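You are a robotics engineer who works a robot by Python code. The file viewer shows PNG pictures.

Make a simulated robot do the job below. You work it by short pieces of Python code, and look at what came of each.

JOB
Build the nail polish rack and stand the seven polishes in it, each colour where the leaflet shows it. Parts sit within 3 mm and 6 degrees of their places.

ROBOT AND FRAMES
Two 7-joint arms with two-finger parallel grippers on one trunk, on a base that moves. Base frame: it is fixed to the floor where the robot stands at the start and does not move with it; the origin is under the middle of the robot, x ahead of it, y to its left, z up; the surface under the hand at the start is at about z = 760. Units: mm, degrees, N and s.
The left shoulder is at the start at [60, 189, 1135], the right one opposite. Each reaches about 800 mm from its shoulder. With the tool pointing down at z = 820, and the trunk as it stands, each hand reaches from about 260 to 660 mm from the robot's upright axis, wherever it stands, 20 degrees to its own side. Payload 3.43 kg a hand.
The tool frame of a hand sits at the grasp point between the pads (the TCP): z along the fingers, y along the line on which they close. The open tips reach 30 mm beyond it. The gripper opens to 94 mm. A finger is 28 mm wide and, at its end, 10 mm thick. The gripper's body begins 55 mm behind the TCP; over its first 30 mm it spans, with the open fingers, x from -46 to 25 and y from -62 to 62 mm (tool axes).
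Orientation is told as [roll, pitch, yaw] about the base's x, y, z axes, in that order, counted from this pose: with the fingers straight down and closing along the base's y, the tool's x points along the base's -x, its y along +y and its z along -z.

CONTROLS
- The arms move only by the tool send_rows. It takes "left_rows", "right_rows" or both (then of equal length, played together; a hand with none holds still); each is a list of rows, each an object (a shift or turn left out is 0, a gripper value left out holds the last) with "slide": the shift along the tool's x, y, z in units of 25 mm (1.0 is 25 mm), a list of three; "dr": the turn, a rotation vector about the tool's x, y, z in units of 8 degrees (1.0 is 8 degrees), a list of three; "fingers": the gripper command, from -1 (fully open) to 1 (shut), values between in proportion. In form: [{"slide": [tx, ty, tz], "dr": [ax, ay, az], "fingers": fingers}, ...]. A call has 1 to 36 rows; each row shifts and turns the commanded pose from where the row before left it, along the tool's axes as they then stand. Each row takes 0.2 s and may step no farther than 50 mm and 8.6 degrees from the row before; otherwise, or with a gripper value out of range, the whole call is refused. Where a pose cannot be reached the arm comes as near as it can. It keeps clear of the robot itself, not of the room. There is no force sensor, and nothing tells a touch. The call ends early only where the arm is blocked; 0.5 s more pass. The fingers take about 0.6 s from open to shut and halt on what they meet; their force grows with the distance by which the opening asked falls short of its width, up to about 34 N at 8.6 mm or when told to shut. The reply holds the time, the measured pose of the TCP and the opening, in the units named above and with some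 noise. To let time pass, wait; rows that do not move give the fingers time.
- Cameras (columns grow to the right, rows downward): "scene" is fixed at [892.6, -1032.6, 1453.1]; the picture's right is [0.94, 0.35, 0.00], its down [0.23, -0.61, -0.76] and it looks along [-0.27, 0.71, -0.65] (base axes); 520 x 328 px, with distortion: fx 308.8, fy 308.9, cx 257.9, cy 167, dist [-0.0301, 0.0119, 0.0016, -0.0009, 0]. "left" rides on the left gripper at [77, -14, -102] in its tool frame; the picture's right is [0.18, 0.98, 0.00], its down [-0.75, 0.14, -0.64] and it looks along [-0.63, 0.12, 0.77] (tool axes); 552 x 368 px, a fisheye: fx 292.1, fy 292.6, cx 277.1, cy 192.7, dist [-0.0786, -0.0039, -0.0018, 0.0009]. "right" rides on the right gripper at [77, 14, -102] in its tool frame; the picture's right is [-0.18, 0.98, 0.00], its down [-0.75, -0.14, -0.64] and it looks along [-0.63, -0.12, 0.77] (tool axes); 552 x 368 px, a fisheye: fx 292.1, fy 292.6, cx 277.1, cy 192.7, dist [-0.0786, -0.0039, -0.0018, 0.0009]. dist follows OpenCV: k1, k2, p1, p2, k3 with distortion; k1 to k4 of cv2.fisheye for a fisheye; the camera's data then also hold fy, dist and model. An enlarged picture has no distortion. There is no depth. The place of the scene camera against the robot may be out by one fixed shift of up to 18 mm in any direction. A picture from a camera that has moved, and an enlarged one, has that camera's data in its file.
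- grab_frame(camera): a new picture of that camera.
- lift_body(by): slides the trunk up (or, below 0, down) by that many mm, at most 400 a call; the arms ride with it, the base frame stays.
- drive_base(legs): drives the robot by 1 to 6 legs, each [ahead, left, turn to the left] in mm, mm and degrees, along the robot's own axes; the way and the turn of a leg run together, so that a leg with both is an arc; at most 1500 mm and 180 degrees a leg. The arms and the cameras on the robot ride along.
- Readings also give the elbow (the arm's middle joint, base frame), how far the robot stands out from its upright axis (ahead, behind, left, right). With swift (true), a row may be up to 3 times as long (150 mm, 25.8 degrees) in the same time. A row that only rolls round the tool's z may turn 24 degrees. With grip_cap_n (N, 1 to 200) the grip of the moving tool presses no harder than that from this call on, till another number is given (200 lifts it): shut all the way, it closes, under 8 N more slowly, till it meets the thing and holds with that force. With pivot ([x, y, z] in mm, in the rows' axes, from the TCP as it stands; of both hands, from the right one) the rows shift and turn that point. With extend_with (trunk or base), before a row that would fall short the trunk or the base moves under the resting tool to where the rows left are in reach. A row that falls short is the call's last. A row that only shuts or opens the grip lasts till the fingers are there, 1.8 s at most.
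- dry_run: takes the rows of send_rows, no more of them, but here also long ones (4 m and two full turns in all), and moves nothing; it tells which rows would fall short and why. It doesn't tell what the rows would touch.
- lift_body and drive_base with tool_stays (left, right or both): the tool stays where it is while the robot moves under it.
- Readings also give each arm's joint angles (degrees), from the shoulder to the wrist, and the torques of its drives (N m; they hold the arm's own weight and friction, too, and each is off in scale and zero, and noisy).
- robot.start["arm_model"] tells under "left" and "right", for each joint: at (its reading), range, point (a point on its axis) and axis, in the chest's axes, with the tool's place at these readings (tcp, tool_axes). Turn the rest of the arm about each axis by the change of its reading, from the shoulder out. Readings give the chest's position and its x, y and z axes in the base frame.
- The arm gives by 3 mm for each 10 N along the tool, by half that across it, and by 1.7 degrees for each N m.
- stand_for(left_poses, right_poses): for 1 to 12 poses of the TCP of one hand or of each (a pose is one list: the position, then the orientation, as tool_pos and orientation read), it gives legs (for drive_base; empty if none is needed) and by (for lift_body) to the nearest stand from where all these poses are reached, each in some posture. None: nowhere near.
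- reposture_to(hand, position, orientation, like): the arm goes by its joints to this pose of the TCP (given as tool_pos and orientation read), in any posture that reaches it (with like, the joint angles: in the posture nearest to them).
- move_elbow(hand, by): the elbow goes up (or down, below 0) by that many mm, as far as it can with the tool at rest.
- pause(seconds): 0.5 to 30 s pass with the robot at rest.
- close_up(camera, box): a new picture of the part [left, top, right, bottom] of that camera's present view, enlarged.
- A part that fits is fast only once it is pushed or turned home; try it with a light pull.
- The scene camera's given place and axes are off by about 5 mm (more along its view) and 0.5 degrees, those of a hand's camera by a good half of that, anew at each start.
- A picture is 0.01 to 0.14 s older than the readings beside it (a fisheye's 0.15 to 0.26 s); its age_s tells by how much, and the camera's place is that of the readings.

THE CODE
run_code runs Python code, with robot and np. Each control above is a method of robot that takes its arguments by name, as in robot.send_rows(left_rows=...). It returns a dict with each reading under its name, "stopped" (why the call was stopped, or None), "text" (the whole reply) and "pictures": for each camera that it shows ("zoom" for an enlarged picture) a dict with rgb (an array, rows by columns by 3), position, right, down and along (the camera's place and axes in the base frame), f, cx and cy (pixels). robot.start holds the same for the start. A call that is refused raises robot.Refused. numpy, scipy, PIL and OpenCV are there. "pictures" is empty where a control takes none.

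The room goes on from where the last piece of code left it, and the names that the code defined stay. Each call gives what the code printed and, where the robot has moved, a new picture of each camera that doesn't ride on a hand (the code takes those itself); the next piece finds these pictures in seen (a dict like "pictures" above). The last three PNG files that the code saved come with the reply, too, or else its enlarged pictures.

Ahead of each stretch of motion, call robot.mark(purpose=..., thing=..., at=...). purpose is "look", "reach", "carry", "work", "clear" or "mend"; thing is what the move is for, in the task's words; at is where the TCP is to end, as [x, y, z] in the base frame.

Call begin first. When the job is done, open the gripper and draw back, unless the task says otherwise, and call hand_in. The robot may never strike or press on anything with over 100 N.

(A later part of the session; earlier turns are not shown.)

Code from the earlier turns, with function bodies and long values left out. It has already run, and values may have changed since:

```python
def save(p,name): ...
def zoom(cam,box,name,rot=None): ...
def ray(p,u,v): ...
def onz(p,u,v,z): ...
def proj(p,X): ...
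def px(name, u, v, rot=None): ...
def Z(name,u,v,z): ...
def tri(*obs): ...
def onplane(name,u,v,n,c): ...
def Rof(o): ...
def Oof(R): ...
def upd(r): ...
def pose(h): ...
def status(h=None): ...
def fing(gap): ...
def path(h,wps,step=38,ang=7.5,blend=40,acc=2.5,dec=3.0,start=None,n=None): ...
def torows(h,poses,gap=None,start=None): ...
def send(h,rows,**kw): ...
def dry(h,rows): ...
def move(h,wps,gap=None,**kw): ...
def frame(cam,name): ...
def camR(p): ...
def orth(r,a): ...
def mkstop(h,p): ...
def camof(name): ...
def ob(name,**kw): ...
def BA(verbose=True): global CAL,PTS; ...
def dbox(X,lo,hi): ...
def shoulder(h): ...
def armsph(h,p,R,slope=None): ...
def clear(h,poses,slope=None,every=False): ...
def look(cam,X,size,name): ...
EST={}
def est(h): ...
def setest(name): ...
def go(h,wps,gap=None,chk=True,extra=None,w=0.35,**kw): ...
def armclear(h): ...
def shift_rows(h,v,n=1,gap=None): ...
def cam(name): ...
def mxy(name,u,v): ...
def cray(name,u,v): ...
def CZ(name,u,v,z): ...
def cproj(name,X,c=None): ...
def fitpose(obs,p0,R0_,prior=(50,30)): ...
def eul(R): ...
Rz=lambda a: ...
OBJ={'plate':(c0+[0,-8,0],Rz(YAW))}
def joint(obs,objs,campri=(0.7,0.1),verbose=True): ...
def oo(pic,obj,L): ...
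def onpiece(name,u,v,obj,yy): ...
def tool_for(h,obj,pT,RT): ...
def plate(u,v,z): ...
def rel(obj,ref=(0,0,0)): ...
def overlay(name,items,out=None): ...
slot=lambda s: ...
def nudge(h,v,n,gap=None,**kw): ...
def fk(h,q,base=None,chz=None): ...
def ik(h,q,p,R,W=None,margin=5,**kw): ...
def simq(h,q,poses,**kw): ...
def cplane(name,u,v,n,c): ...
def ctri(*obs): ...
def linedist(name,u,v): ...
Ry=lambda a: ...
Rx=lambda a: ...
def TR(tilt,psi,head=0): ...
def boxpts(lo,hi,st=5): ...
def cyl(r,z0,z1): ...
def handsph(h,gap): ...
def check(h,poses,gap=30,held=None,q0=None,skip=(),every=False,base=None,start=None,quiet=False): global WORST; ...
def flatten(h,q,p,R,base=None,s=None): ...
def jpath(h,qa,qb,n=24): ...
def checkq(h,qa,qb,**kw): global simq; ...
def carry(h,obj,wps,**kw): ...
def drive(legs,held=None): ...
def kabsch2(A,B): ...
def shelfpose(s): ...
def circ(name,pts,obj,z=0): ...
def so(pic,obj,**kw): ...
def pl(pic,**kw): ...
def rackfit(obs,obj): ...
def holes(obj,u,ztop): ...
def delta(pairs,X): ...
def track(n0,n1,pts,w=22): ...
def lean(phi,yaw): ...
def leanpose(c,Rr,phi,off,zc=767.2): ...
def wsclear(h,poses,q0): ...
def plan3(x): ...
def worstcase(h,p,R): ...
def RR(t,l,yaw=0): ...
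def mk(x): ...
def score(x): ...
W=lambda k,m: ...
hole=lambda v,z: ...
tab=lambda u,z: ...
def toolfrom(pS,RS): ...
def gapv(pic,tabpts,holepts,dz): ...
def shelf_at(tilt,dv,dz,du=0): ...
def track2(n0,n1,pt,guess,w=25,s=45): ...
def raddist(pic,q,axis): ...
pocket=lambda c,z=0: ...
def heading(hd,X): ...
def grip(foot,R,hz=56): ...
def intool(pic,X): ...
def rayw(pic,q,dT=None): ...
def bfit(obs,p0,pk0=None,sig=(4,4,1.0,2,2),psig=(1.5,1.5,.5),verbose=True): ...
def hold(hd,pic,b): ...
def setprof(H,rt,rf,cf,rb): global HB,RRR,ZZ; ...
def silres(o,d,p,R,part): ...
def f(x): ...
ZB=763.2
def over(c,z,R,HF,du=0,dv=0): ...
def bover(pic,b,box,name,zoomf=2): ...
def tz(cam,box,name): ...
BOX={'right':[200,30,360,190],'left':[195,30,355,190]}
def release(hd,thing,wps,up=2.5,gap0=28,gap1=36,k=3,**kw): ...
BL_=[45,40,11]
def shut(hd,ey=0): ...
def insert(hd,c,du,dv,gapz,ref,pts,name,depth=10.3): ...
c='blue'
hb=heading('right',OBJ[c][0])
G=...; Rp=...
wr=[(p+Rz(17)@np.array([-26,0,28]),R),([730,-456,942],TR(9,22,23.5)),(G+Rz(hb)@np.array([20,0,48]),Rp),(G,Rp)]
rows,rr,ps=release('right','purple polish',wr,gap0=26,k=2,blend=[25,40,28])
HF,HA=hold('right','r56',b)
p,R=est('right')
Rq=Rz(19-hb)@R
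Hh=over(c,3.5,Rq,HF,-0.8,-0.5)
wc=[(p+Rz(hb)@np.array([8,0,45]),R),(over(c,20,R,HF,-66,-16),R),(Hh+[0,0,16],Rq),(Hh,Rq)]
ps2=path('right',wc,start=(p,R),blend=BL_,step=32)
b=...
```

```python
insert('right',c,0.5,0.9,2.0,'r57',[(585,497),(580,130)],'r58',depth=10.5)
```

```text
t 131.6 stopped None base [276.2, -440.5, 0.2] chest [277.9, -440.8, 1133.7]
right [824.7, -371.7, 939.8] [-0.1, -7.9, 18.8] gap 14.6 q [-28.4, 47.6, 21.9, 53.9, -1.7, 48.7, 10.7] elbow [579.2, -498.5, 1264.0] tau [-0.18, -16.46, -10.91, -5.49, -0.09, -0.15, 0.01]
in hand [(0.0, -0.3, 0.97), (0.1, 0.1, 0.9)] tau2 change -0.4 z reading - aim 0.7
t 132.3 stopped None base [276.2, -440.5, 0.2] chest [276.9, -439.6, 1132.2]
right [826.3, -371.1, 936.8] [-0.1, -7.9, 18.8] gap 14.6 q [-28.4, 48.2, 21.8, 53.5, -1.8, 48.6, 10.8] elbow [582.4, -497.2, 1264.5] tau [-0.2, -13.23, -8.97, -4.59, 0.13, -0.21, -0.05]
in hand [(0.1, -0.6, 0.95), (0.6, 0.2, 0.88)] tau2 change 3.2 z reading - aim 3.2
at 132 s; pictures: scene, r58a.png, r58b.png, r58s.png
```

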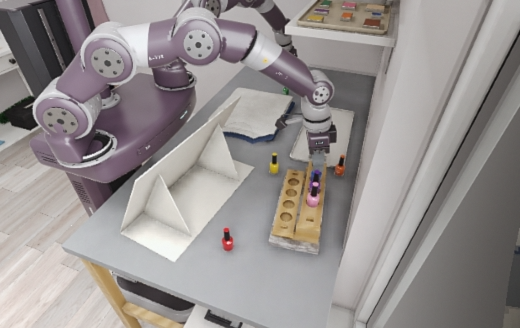

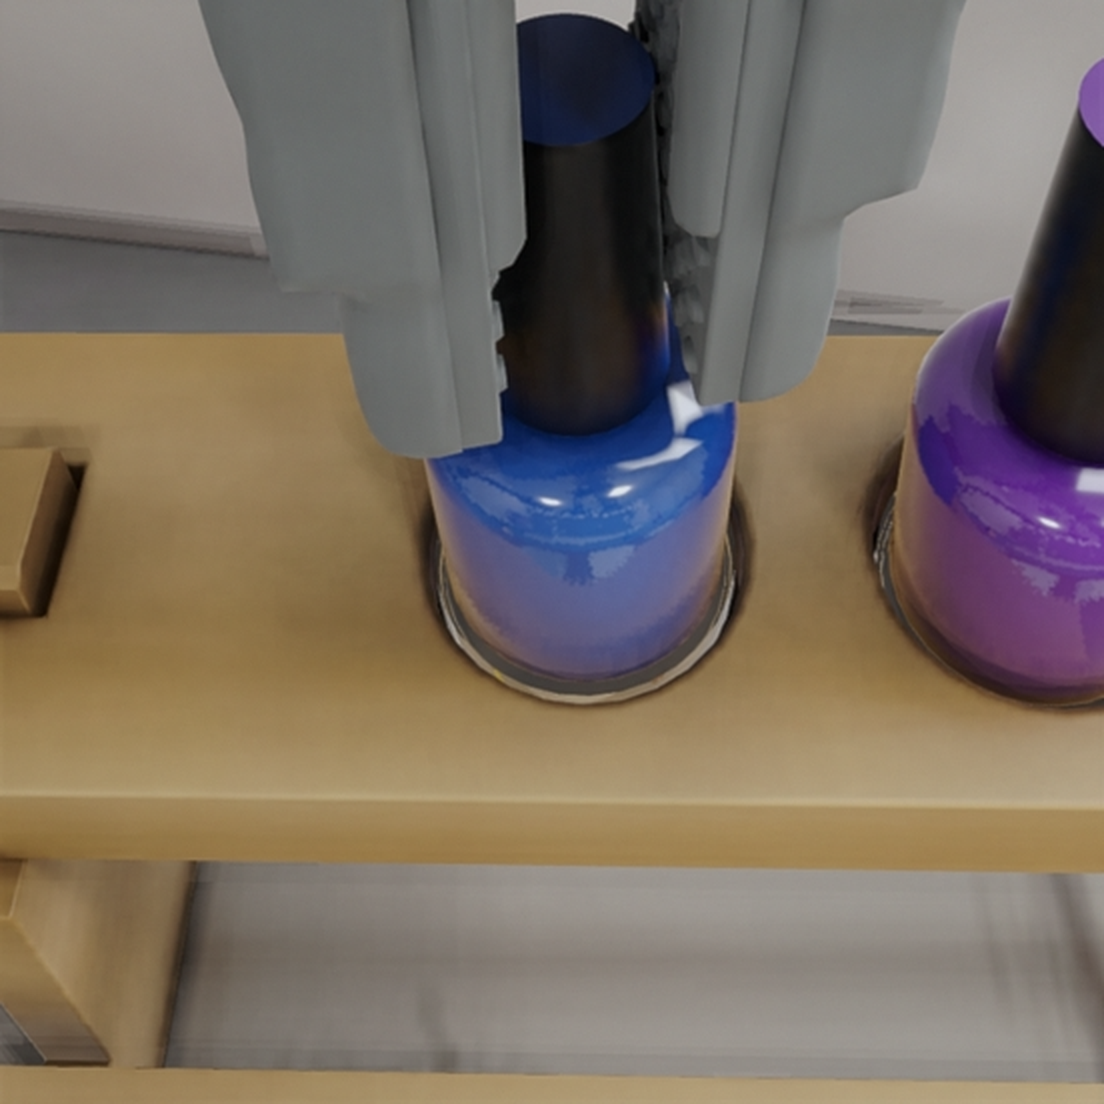

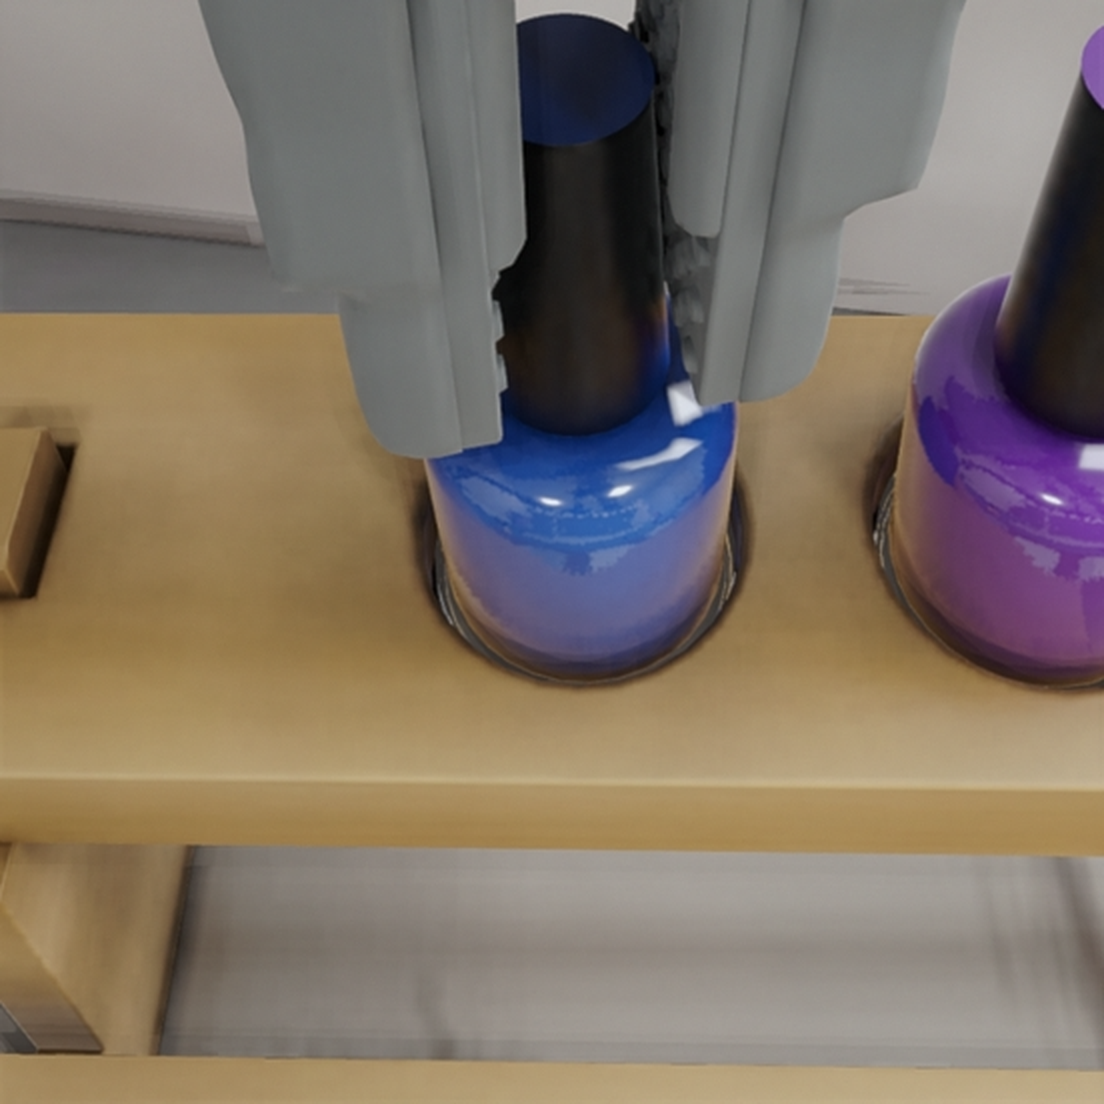

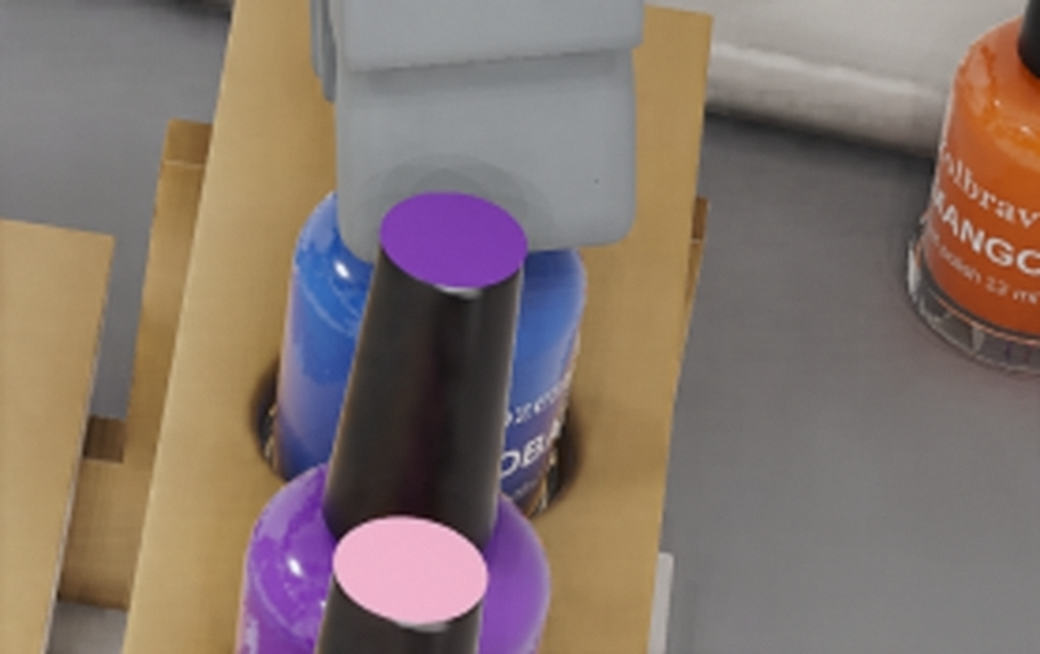

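```python
OBJ['blue']=(pocket('blue',-9),np.eye(3))
c='red'; OBJ[c]=(np.array([657.8,-596.2,ZB]),np.eye(3)); hb=heading('right',OBJ[c][0])
p,R=est('right'); p=p+[0,0,2.8]
Rp=TR(4,hb,hb); G=grip(OBJ[c][0],Rp)
wr=[(p+Rz(19)@np.array([-28,0,26]),R),([738,-470,940],TR(6,15,20)),(G+Rz(hb)@np.array([10,3,56]),Rp),(G,Rp)]
ps=path('right',wr,start=(p,R),blend=[25,60,28]); q=check('right',ps,gap=30,every=True)
HFb=Rp.T@(OBJ[c][0]-G); Rq=Rz(17-hb)@Rp; Hh=over(c,4,Rq,HFb)
wc=[(G+Rz(hb)@np.array([4,0,45]),Rp),(over(c,20,Rq,HFb,-55,-70),Rq),(Hh+[0,0,16],Rq),(Hh,Rq)]
ps2=path('right',wc,start=(G,Rp),blend=BL_,step=32); q2=check('right',ps2,gap=15,held=c,q0=q,start=(G,Rp),every=True)
print(dry('right',torows('right',ps+ps2,start=(p,R))))
```

```text
0 [ 819.7 -372.4  941.4] q [-28.  47.  23.  55.  -2.  48.  11.] err 0.1 slope 34 {'blue': 4, 'purple': 6}
1 [ 804.  -379.1  955.3] q [-28.  41.  25.  60.  -2.  46.  11.] err 0.0 slope 36 {'blue': 9, 'purple': 9}
2 [ 780.5 -406.5  955.7] q [-27.  33.  30.  68.  -1.  42.  10.] err 0.2 slope 41 {'blue': 29, 'purple': 22}
3 [ 760.3 -436.7  948.1] q [-24.  28.  33.  75.  -1.  37.   9.] err 0.0 slope 46 {}
4 [ 740.8 -467.   939.5] q [-22.  23.  37.  81.  -0.  33.   7.] err 0.0 slope 51 {}
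5 [ 722.  -497.4  929.7] q [-19.  19.  40.  86.  -0.  29.   6.] err 0.0 slope 56 {}
6 [ 703.9 -527.9  918.8] q [-15.  16.  43.  91.  -0.  25.   5.] err 0.0 slope 60 {}
7 [ 686.  -558.4  907.6] q [-11.  14.  46.  95.  -0.  21.   3.] err 0.0 slope 64 {}
8 [ 668.8 -586.3  891.5] q [-7. 13. 48. 98. -0. 17.  2.] err 0.0 slope 69 {'red': 24}
9 [ 660.6 -594.6  863.4] q [-6. 16. 51. 97.  0. 12. -0.] err 0.0 slope 74 {'red': 4}
10 [ 657.5 -595.9  845.2] q [-6. 19. 53. 95.  0. 10. -0.] err 0.0 slope 77 {'red': 4}
11 [ 656.4 -596.3  839.2] q [-6. 20. 53. 95.  0.  9. -1.] err 0.1 slope 77 {'red': 5}
rows 12 max err 0.2 end q [-6. 20. 53. 95.  0.  9. -1.] slope 77 | near: {'sh3': (42, 0), 'blue': (4, 0), 'red': (4, 9), 'purple': (6, 0), 'pink': (42, 2), 'leaflet': (44, 8)}
0 [ 657.  -596.3  845.2] q [-5. 19. 53. 95.  0.  9. -0.] err 0.1 slope 77 {'held-table': 6}
1 [ 658.6 -596.   863.5] q [-6. 16. 51. 97.  0. 12. -0.] err 0.0 slope 74 {'held-table': 24}
2 [ 666.3 -577.9  885.1] q [-9. 14. 49. 97. -0. 16.  3.] err 0.0 slope 70 {}
3 [ 676.  -550.1  893.2] q [-13.  15.  47.  95.  -1.  19.   5.] err 0.0 slope 67 {}
4 [ 685.7 -521.7  898.9] q [-17.  17.  45.  92.  -1.  22.   7.] err 0.0 slope 64 {}
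5 [ 695.4 -493.2  904.5] q [-21.  19.  43.  89.  -1.  25.   9.] err 0.0 slope 61 {}
6 [ 705.1 -464.8  910.2] q [-24.  22.  41.  85.  -1.  28.  11.] err 0.0 slope 58 {}
7 [ 716.2 -436.6  914.5] q [-27.  25.  38.  81.  -1.  32.  11.] err 0.0 slope 54 {'held-sh4': 22}
8 [ 729.6 -409.2  916.7] q [-29.  30.  35.  75.  -1.  36.  14.] err 0.0 slope 51 {'held-sh4': 20}
9 [ 744.9 -382.7  917. ] q [-31.  35.  32.  69.  -1.  40.  16.] err 0.0 slope 46 {'held-sh4': 20}
10 [ 757.8 -360.7  916.8] q [-33.  40.  29.  63.  -2.  43.  17.] err 0.0 slope 43 {'held-a': 24, 'held-sh4': 20, 'held-sh3': 24}
11 [ 761.8 -353.9  906.1] q [-33.  43.  28.  61.  -2.  44.  17.] err 0.0 slope 43 {'sh3': 23, 'blue': 29, 'held-a': 14, 'held-sh4': 9, 'held-sh3': 19}
12 [ 761.8 -353.9  901. ] q [-33.  44.  28.  61.  -2.  43.  17.] err 0.0 slope 43 {'sh3': 20, 'blue': 29, 'held-a': 14, 'held-sh4': 4, 'held-sh3': 19}
rows 13 max err 0.1 end q [-33.  44.  28.  61.  -2.  43.  17.] slope 43 | near: {'a': (33, 12), 'sh3': (20, 12), 'blue': (29, 11), 'leaflet': (44, 2), 'held-table': (6, 0), 'held-a': (14, 11), 'held-sh4': (4, 12), 'held-sh3': (19, 11), 'held-plate': (41, 12), 'held-blue': (34, 12)}
every row is in reach
at 132 s; pictures: scene
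```

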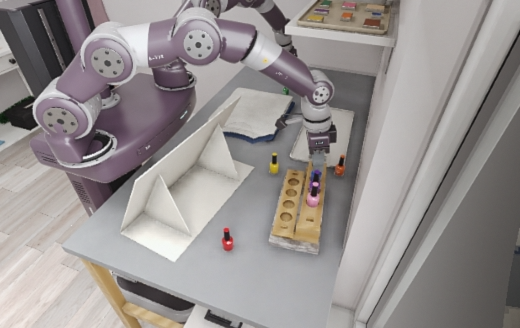

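```python
wr=[(p+Rz(19)@np.array([-34,0,30]),R),([738,-470,942],TR(6,15,20)),(G+Rz(hb)@np.array([10,2,56]),Rp),(G,Rp)]
rows,rr,ps=release('right','blue polish',wr,up=2.8,gap0=27,k=3,blend=[25,60,28]); q=check('right',ps,gap=27)
robot.mark(purpose='clear',thing='blue polish',at=[float(v) for v in wr[0][0]]); r=send('right',rows)
robot.mark(purpose='reach',thing='red polish',at=[float(v) for v in G])
r=send('right',rr+[{}]); EST['right']=ps[-1]; status('right')
look('scene',plate(5,0,85),260,'s59_r'); look('right',OBJ[c][0]+[0,0,42],110,'r59'); look('scene',OBJ[c][0]+[0,0,30],160,'s59')
```

```text
rows 12 max err 0.2 end q [-6. 20. 53. 95.  0.  9. -1.] slope 77 | near: {'sh3': (42, 0), 'blue': (3, 0), 'red': (3, 10), 'purple': (8, 0), 'leaflet': (44, 8)}
t 136.0 stopped None base [276.2, -440.5, 0.2] chest [278.1, -441.6, 1131.9]
right [656.3, -597.5, 838.2] [0.1, -4.1, 6.1] gap 35.8 q [-5.9, 19.1, 52.3, 96.2, 1.5, 8.3, -1.6] elbow [547.9, -611.4, 1301.0] tau [-0.34, -9.7, -7.5, -2.15, -0.09, -0.19, -0.01]
at 136 s; pictures: scene, s59_r.png, r59.png, s59.png
```

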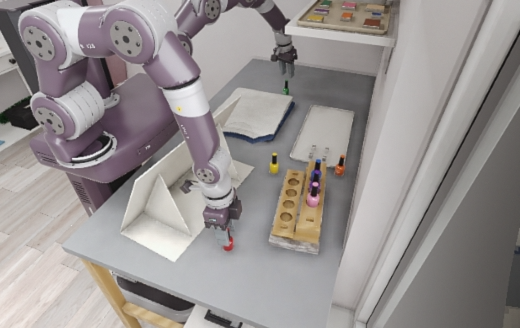

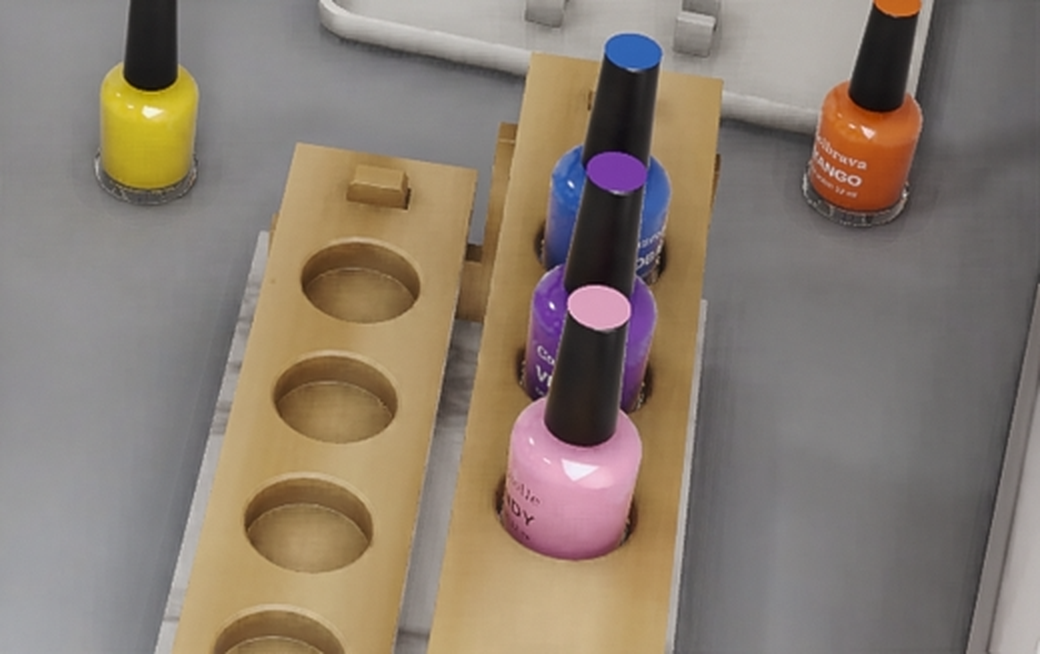

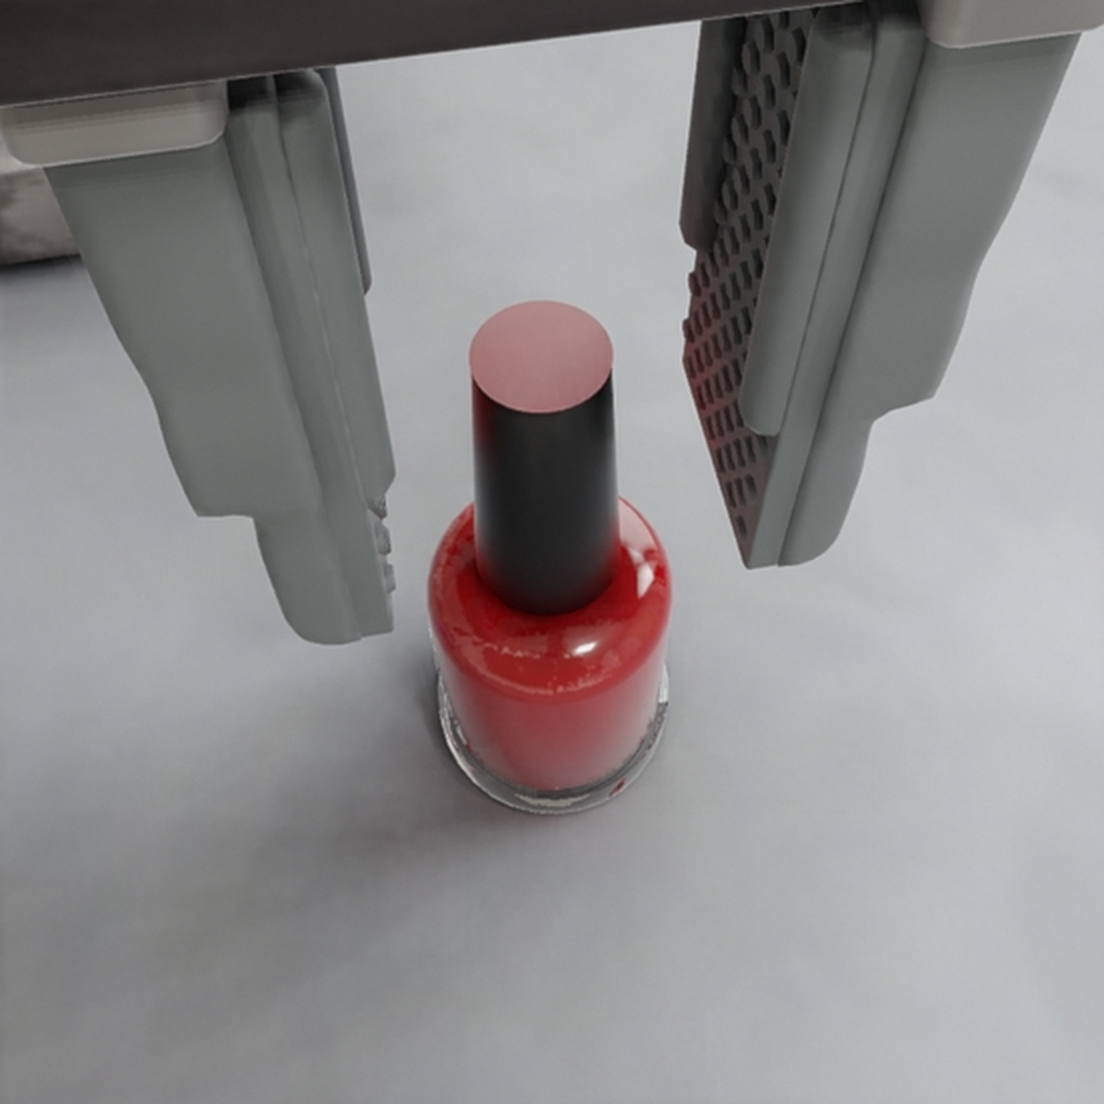

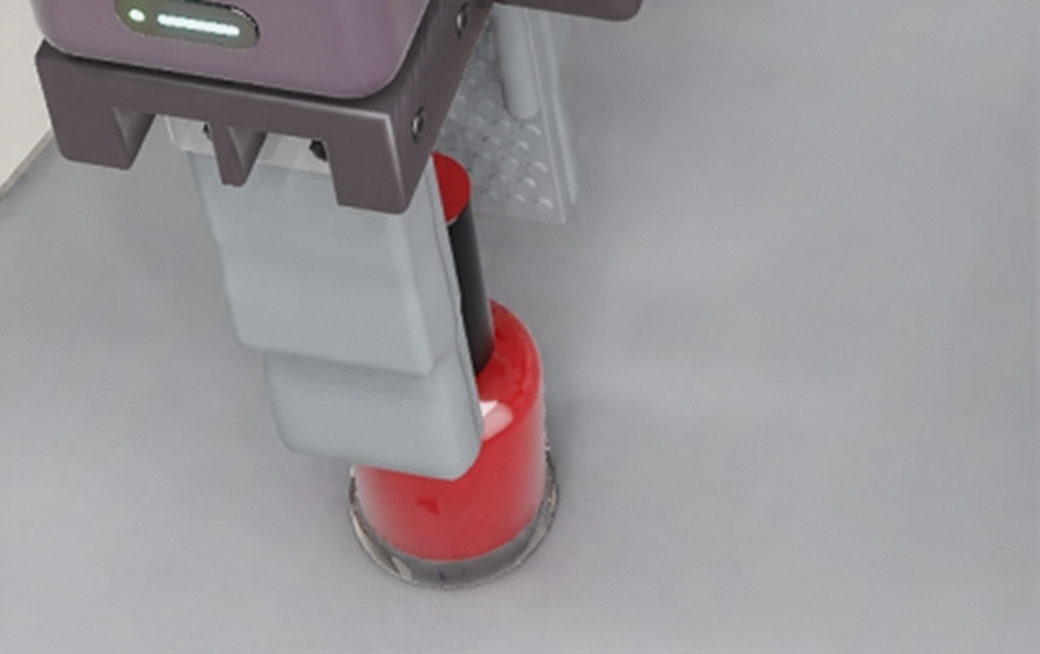

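```python
b=bfit({'r59':dict(foot=[(438,700),(669,695),(555,814),(482,790),(625,790)],body=[(427,597),(672,590)],top=[(469,358),(613,353),(542,300),(540,413)]),'s59':dict(foot=[(349,505),(559,492),(455,590),(382,568),(528,558)],top=[(471,188)])},OBJ[c][0],sig=(4,4,.3,.05,.05))
HF,HA=hold('right','r59',b); print(HF,HA,'grip point',HF+56*HA); ey=(HF+56*HA)[1]
HF[1]=0
shut('right',ey); p,R=est('right'); OBJ[c]=(p+R@HF,np.eye(3)); Rq=Rz(17-hb)@R; Hh=over(c,3.5,Rq,HF,-0.3,-0.2)
wc=[(p+Rz(hb)@np.array([4,0,45]),R),(over(c,20,Rq,HF,-55,-70),Rq),(Hh+[0,0,16],Rq),(Hh,Rq)]
ps2=path('right',wc,start=(p,R),blend=BL_,step=32); q2=check('right',ps2,gap=15,held=c); assert WORST['blue'][0]>=15 and WORST['leaflet'][0]>=22
robot.mark(purpose='carry',thing='red polish',at=[float(v) for v in Hh])
carry('right',c,wc,blend=BL_,step=32,extra=[{}])
tz('right',BOX['right'],'r60'); look('scene',pocket(c,8),110,'s60')
```

```text
res [] rms 0.13
foot [ 658.28 -596.6   762.88] tilt about x,y [-0.01  0.  ] cam {'right': array([ 2.45, -0.66,  1.09])}
[ 5.5  0.7 77.2] [-0.1  0.  -1. ] grip point [ 1.4  0.8 21.4]
t 137.9 stopped None base [276.2, -440.5, 0.2] chest [278.1, -441.4, 1131.9]
right [655.5, -595.7, 838.2] [0.2, -4.1, 6.1] gap 14.7 q [-6.0, 19.3, 52.0, 96.4, 1.9, 8.3, -1.9] elbow [547.9, -611.4, 1301.0] tau [0.11, -9.69, -7.46, -1.95, -0.09, -0.16, 0.0]
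rows 13 max err 0.1 end q [-33.  44.  27.  61.  -2.  43.  17.] slope 43 | near: {'a': (33, 12), 'sh3': (20, 12), 'blue': (28, 12), 'leaflet': (44, 2), 'held-table': (4, 0), 'held-a': (15, 12), 'held-sh4': (4, 12), 'held-sh3': (20, 12), 'held-plate': (41, 12), 'held-blue': (34, 11)}
reading - aim [-0.42 -0.27  0.39] [0.41 0.02 0.13] rows 13
t 141.0 stopped None base [276.2, -440.5, 0.2] chest [278.8, -441.4, 1132.5]
right [762.5, -354.0, 902.3] [0.4, -4.1, 17.1] gap 14.7 q [-33.3, 43.5, 27.2, 62.6, -1.1, 42.5, 17.1] elbow [562.0, -482.2, 1269.5] tau [0.34, -15.5, -10.37, -5.01, -0.04, -0.06, -0.06]
forearm slope 43.3
at 141 s; pictures: scene, r60.png, s60.png
```

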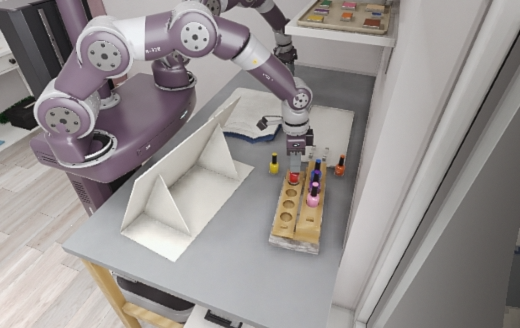

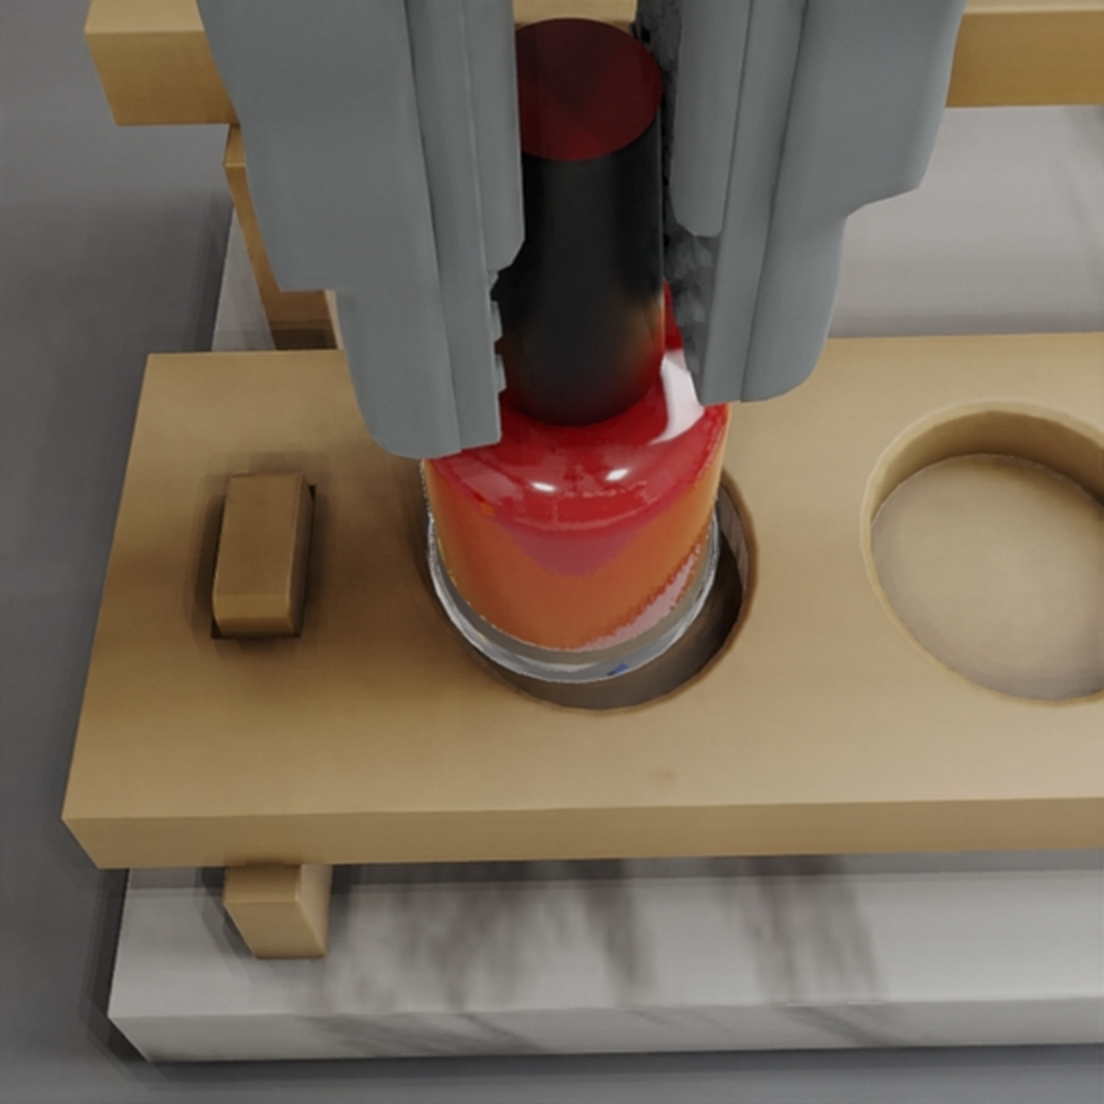

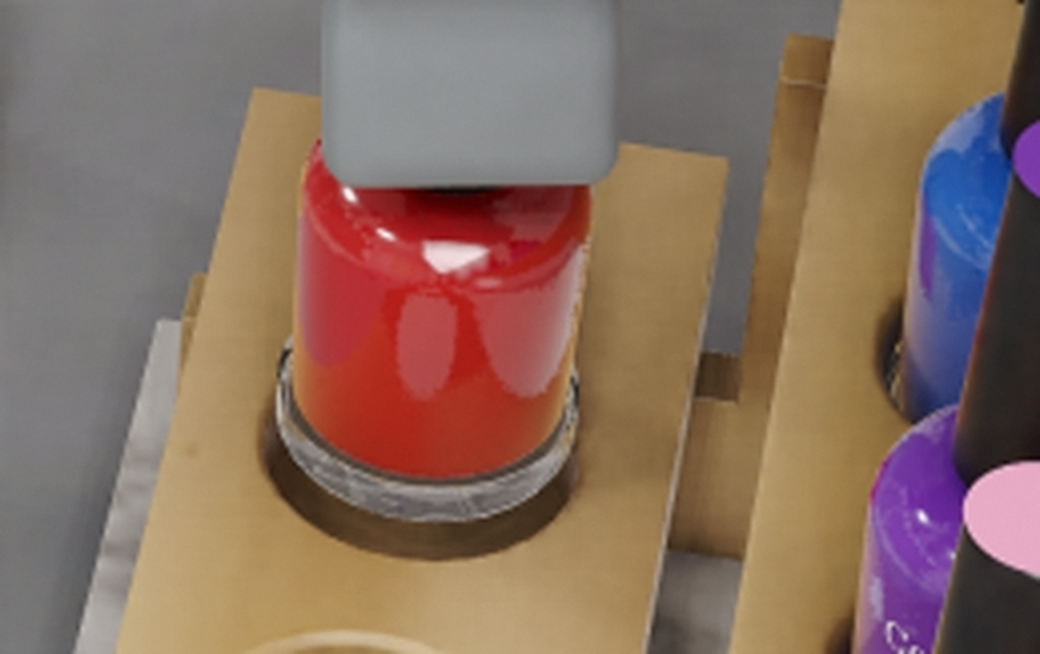

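```python
b=bfit({'r60':dict(foot=[(427,545),(719,540),(570,684),(480,654),(665,652),(443,610),(705,598)],body=[(424,470),(730,415)],top=[(662,82),(572,18),(570,161)],lip=[(749,565),(738,625),(690,684),(605,710),(540,702),(490,670),(736,500)],rim=[(761,565)]),
 's60':dict(foot=[(276,400),(580,410),(432,523),(320,485),(530,491)],body=[(298,205),(594,220)],lip=[(266,450),(300,508),(435,559),(530,533),(570,490)],rim=[(255,425)])},pocket(c,3.5),pocket(c),sig=(4,4,1,.7,.7))
bover('r60',b,(390,440,790,740),'o1'); bover('s60',b,(220,320,640,580),'o2'); print(hold('right','r60',b),HF,pocket(c))
```

```text
res [('r60', 'foot', np.float64(-0.54)), ('r60', 'foot', np.float64(-0.6)), ('r60', 'lip', np.float64(0.44)), ('r60', 'lip', np.float64(0.45)), ('r60', 'lip', np.float64(0.41)), ('s60', 'foot', np.float64(0.77)), ('s60', 'foot', np.float64(0.5)), ('s60', 'foot', np.float64(-0.57)), ('s60', 'body', np.float64(0.42)), ('s60', 'lip', np.float64(-0.55)), ('s60', 'lip', np.float64(-0.87))] rms 0.36
foot [ 763.34 -351.64  824.06] tilt about x,y [0.88 0.6 ] cam {'right': array([ 1.1 ,  0.26, -1.96])}
pocket [ 763.21 -354.17  821.62] | foot - pocket (u,v,z) [0.47 2.49 2.44] sd [0.18 0.21 0.38]
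(array([ 4.7,  0.8, 76. ]), array([-0.1, -0. , -1. ])) [ 5.5  0.  77.2] [ 763.1 -353.5  821. ]
at 141 s; pictures: o1.png, o2.png
```

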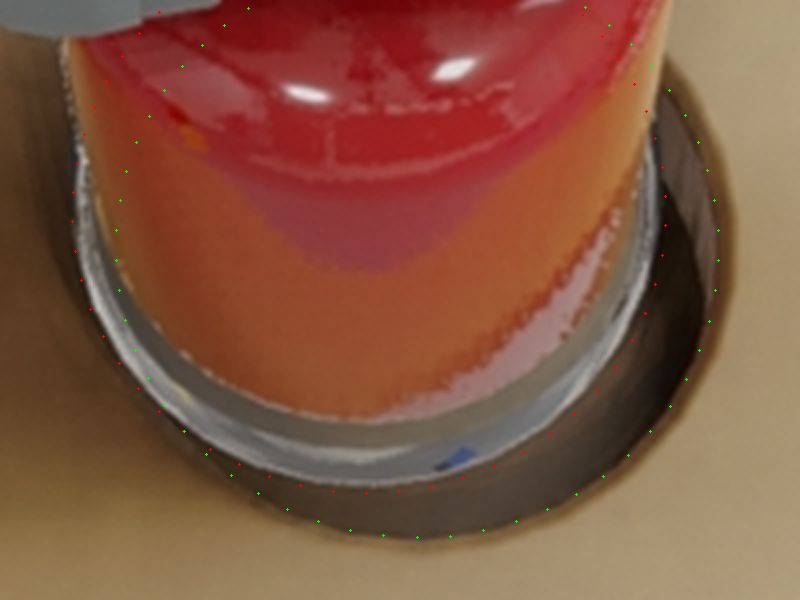

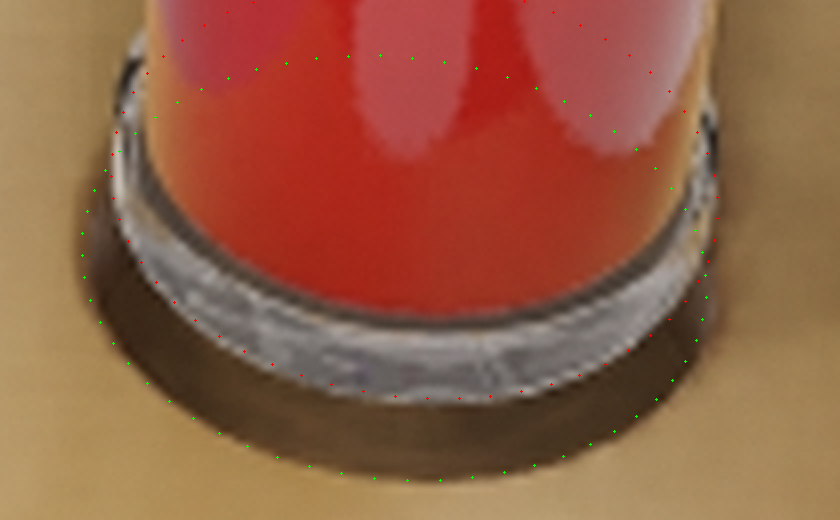

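```python
insert('right',c,-0.4,-2.45,2.4,'r60',[(580,482),(585,145)],'r61',depth=10.0)
```

```text
t 141.9 stopped None base [276.2, -440.5, 0.2] chest [279.0, -441.3, 1132.5]
right [762.9, -356.8, 895.6] [0.4, -4.1, 17.1] gap 14.7 q [-33.0, 44.1, 27.5, 62.6, -1.1, 41.6, 16.8] elbow [565.4, -483.7, 1263.7] tau [0.15, -15.79, -10.0, -4.68, -0.1, -0.18, 0.01]
in hand [(-0.2, -0.2, 0.96), (-0.4, -0.1, 0.87)] tau2 change -0.3 z reading - aim 1.0
t 142.5 stopped None base [276.2, -440.5, 0.2] chest [278.9, -441.3, 1132.6]
right [763.0, -356.8, 890.6] [0.4, -4.1, 17.1] gap 14.7 q [-32.9, 44.8, 27.6, 62.2, -1.1, 41.3, 16.8] elbow [566.8, -482.6, 1259.2] tau [-0.24, -13.88, -9.68, -4.81, -0.14, -0.17, 0.0]
in hand [(-0.3, -0.6, 0.96), (-0.6, -0.2, 0.83)] tau2 change 1.9 z reading - aim 1.0
at 143 s; pictures: scene, r61a.png, r61b.png, r61s.png
```

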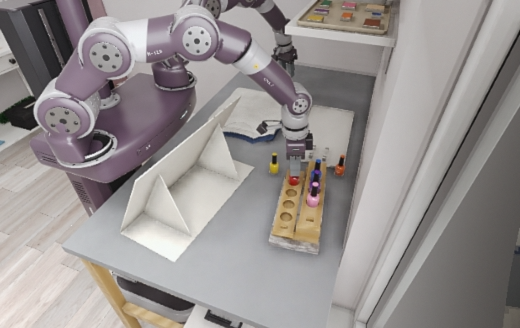

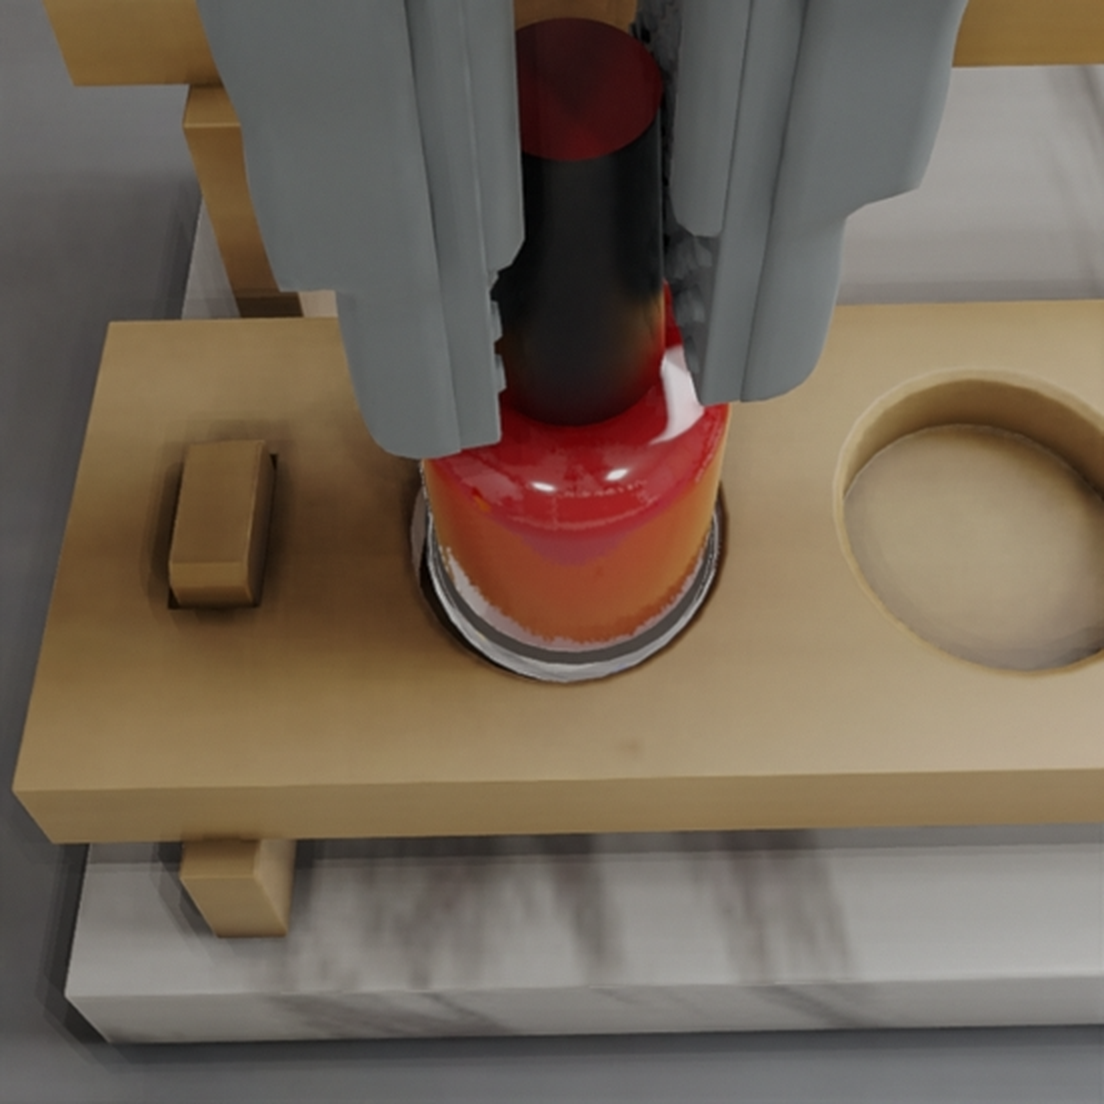

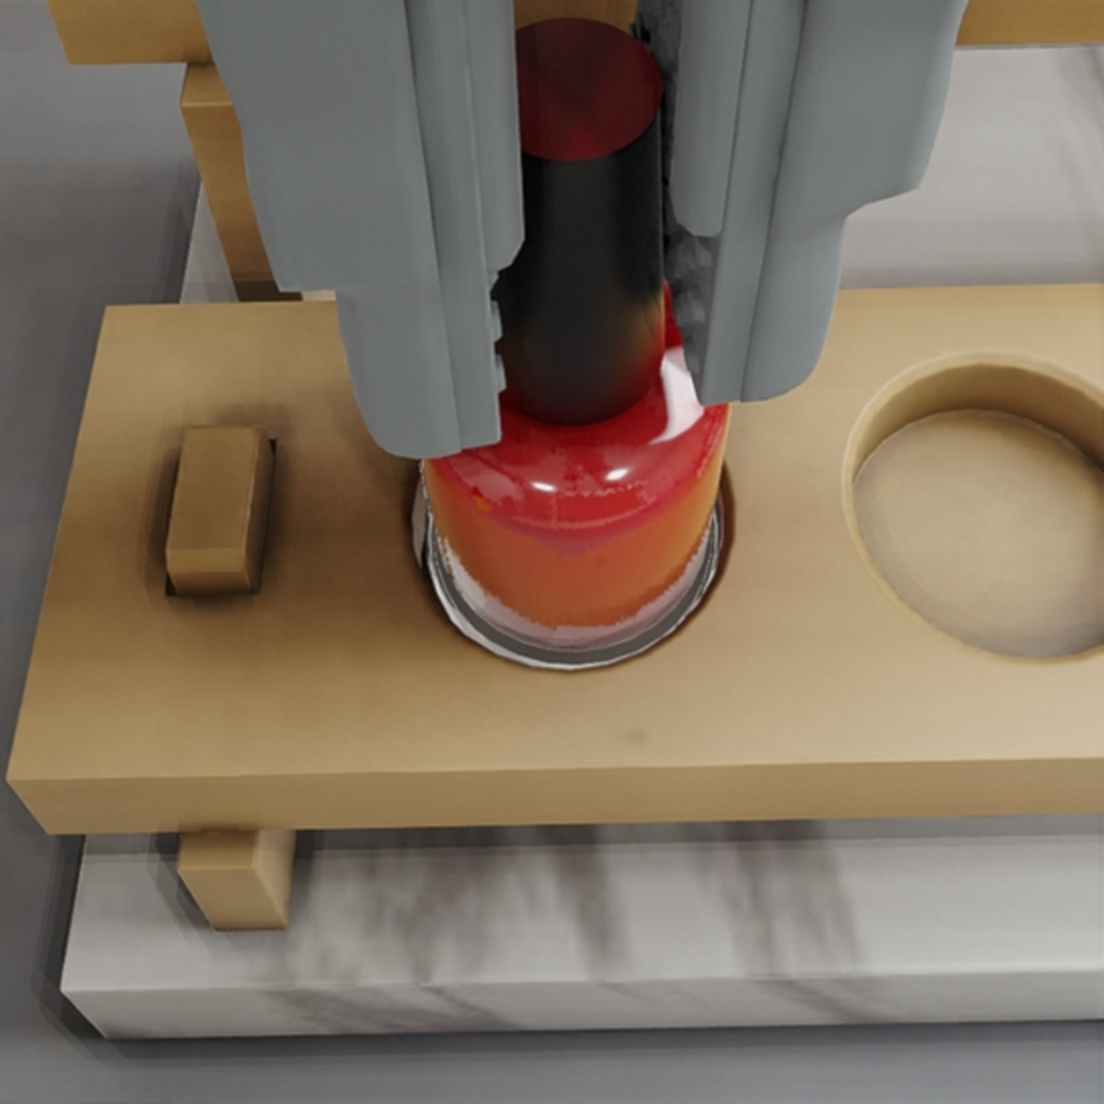

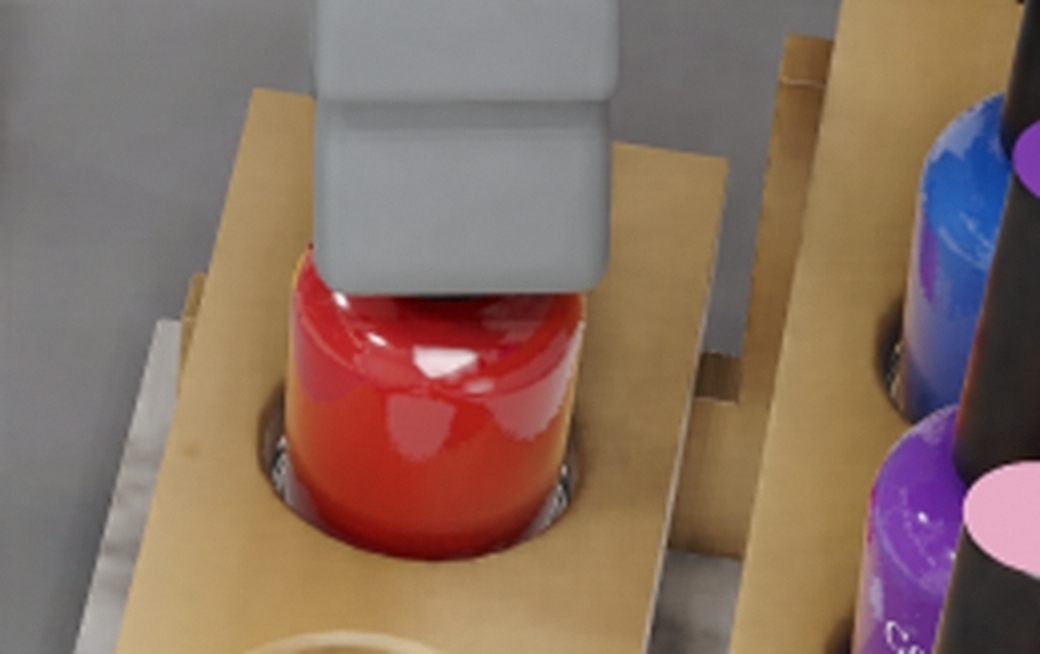

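```python
OBJ['red']=(pocket('red',-9),np.eye(3))
p,R=est('right'); p=p+[0,0,1.5]
wr=[(p+Rz(17)@np.array([-32,0,32]),R),([705,-520,930],TR(6,19,16)),([690,-690,930],TR(8,22,-10))]
rows,rr,ps=release('right','red polish',wr,up=1.5,gap0=30,k=3,blend=[25,60]); q=check('right',ps,gap=30)
robot.mark(purpose='clear',thing='red polish',at=[690.,-690.,930.]); r=send('right',rows+rr); EST['right']=ps[-1]; status('right')
frame('right','r62')
c='green'
b=bfit({'l47_g':dict(foot=[(504,635),(696,630),(602,727),(535,702),(668,700)],body=[(506,522),(704,522)],top=[(563,333),(670,335),(617,290),(616,379)]),'s47_g':dict(body=[(379,455),(536,462)],top=[(434,233),(510,236),(472,217),(472,251)])},OBJ[c][0],sig=(6,6,.7,.05,.05))
HFg,HAg=hold('left','l47_g',b); p,R=est('left'); print('foot by hand cam, in the commanded frame',p+R@HFg,HFg,HAg, p,pose('left')[0])
```

```text
rows 13 max err 0.1 end q [ 10.  10.  44.  99.   0.  19. -32.] slope 63 | near: {'a': (32, 0), 'sh4': (44, 0), 'sh3': (22, 0), 'blue': (31, 0), 'red': (3, 0)}
t 145.9 stopped None base [276.2, -440.5, 0.2] chest [278.2, -442.0, 1126.9]
right [690.4, -689.5, 930.6] [-4.1, -6.8, 22.0] gap 35.7 q [9.8, 8.8, 43.1, 99.9, 0.6, 20.4, -32.0] elbow [500.7, -660.6, 1354.5] tau [-0.26, -9.6, -8.27, -3.48, -0.06, -0.24, -0.04]
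res [] rms 0.14
foot [554.6  276.94 764.87] tilt about x,y [-0.  0.] cam {'left': array([-0.6 ,  0.02, -0.66])}
foot by hand cam, in the commanded frame [550.9 275.3 763.1] [ 31.3   0.1 119.7] [-0.3  0.  -1. ] [550.7 274.6 886.8] [554.8 275.8 888.4]
at 146 s; pictures: scene, r62.png
```

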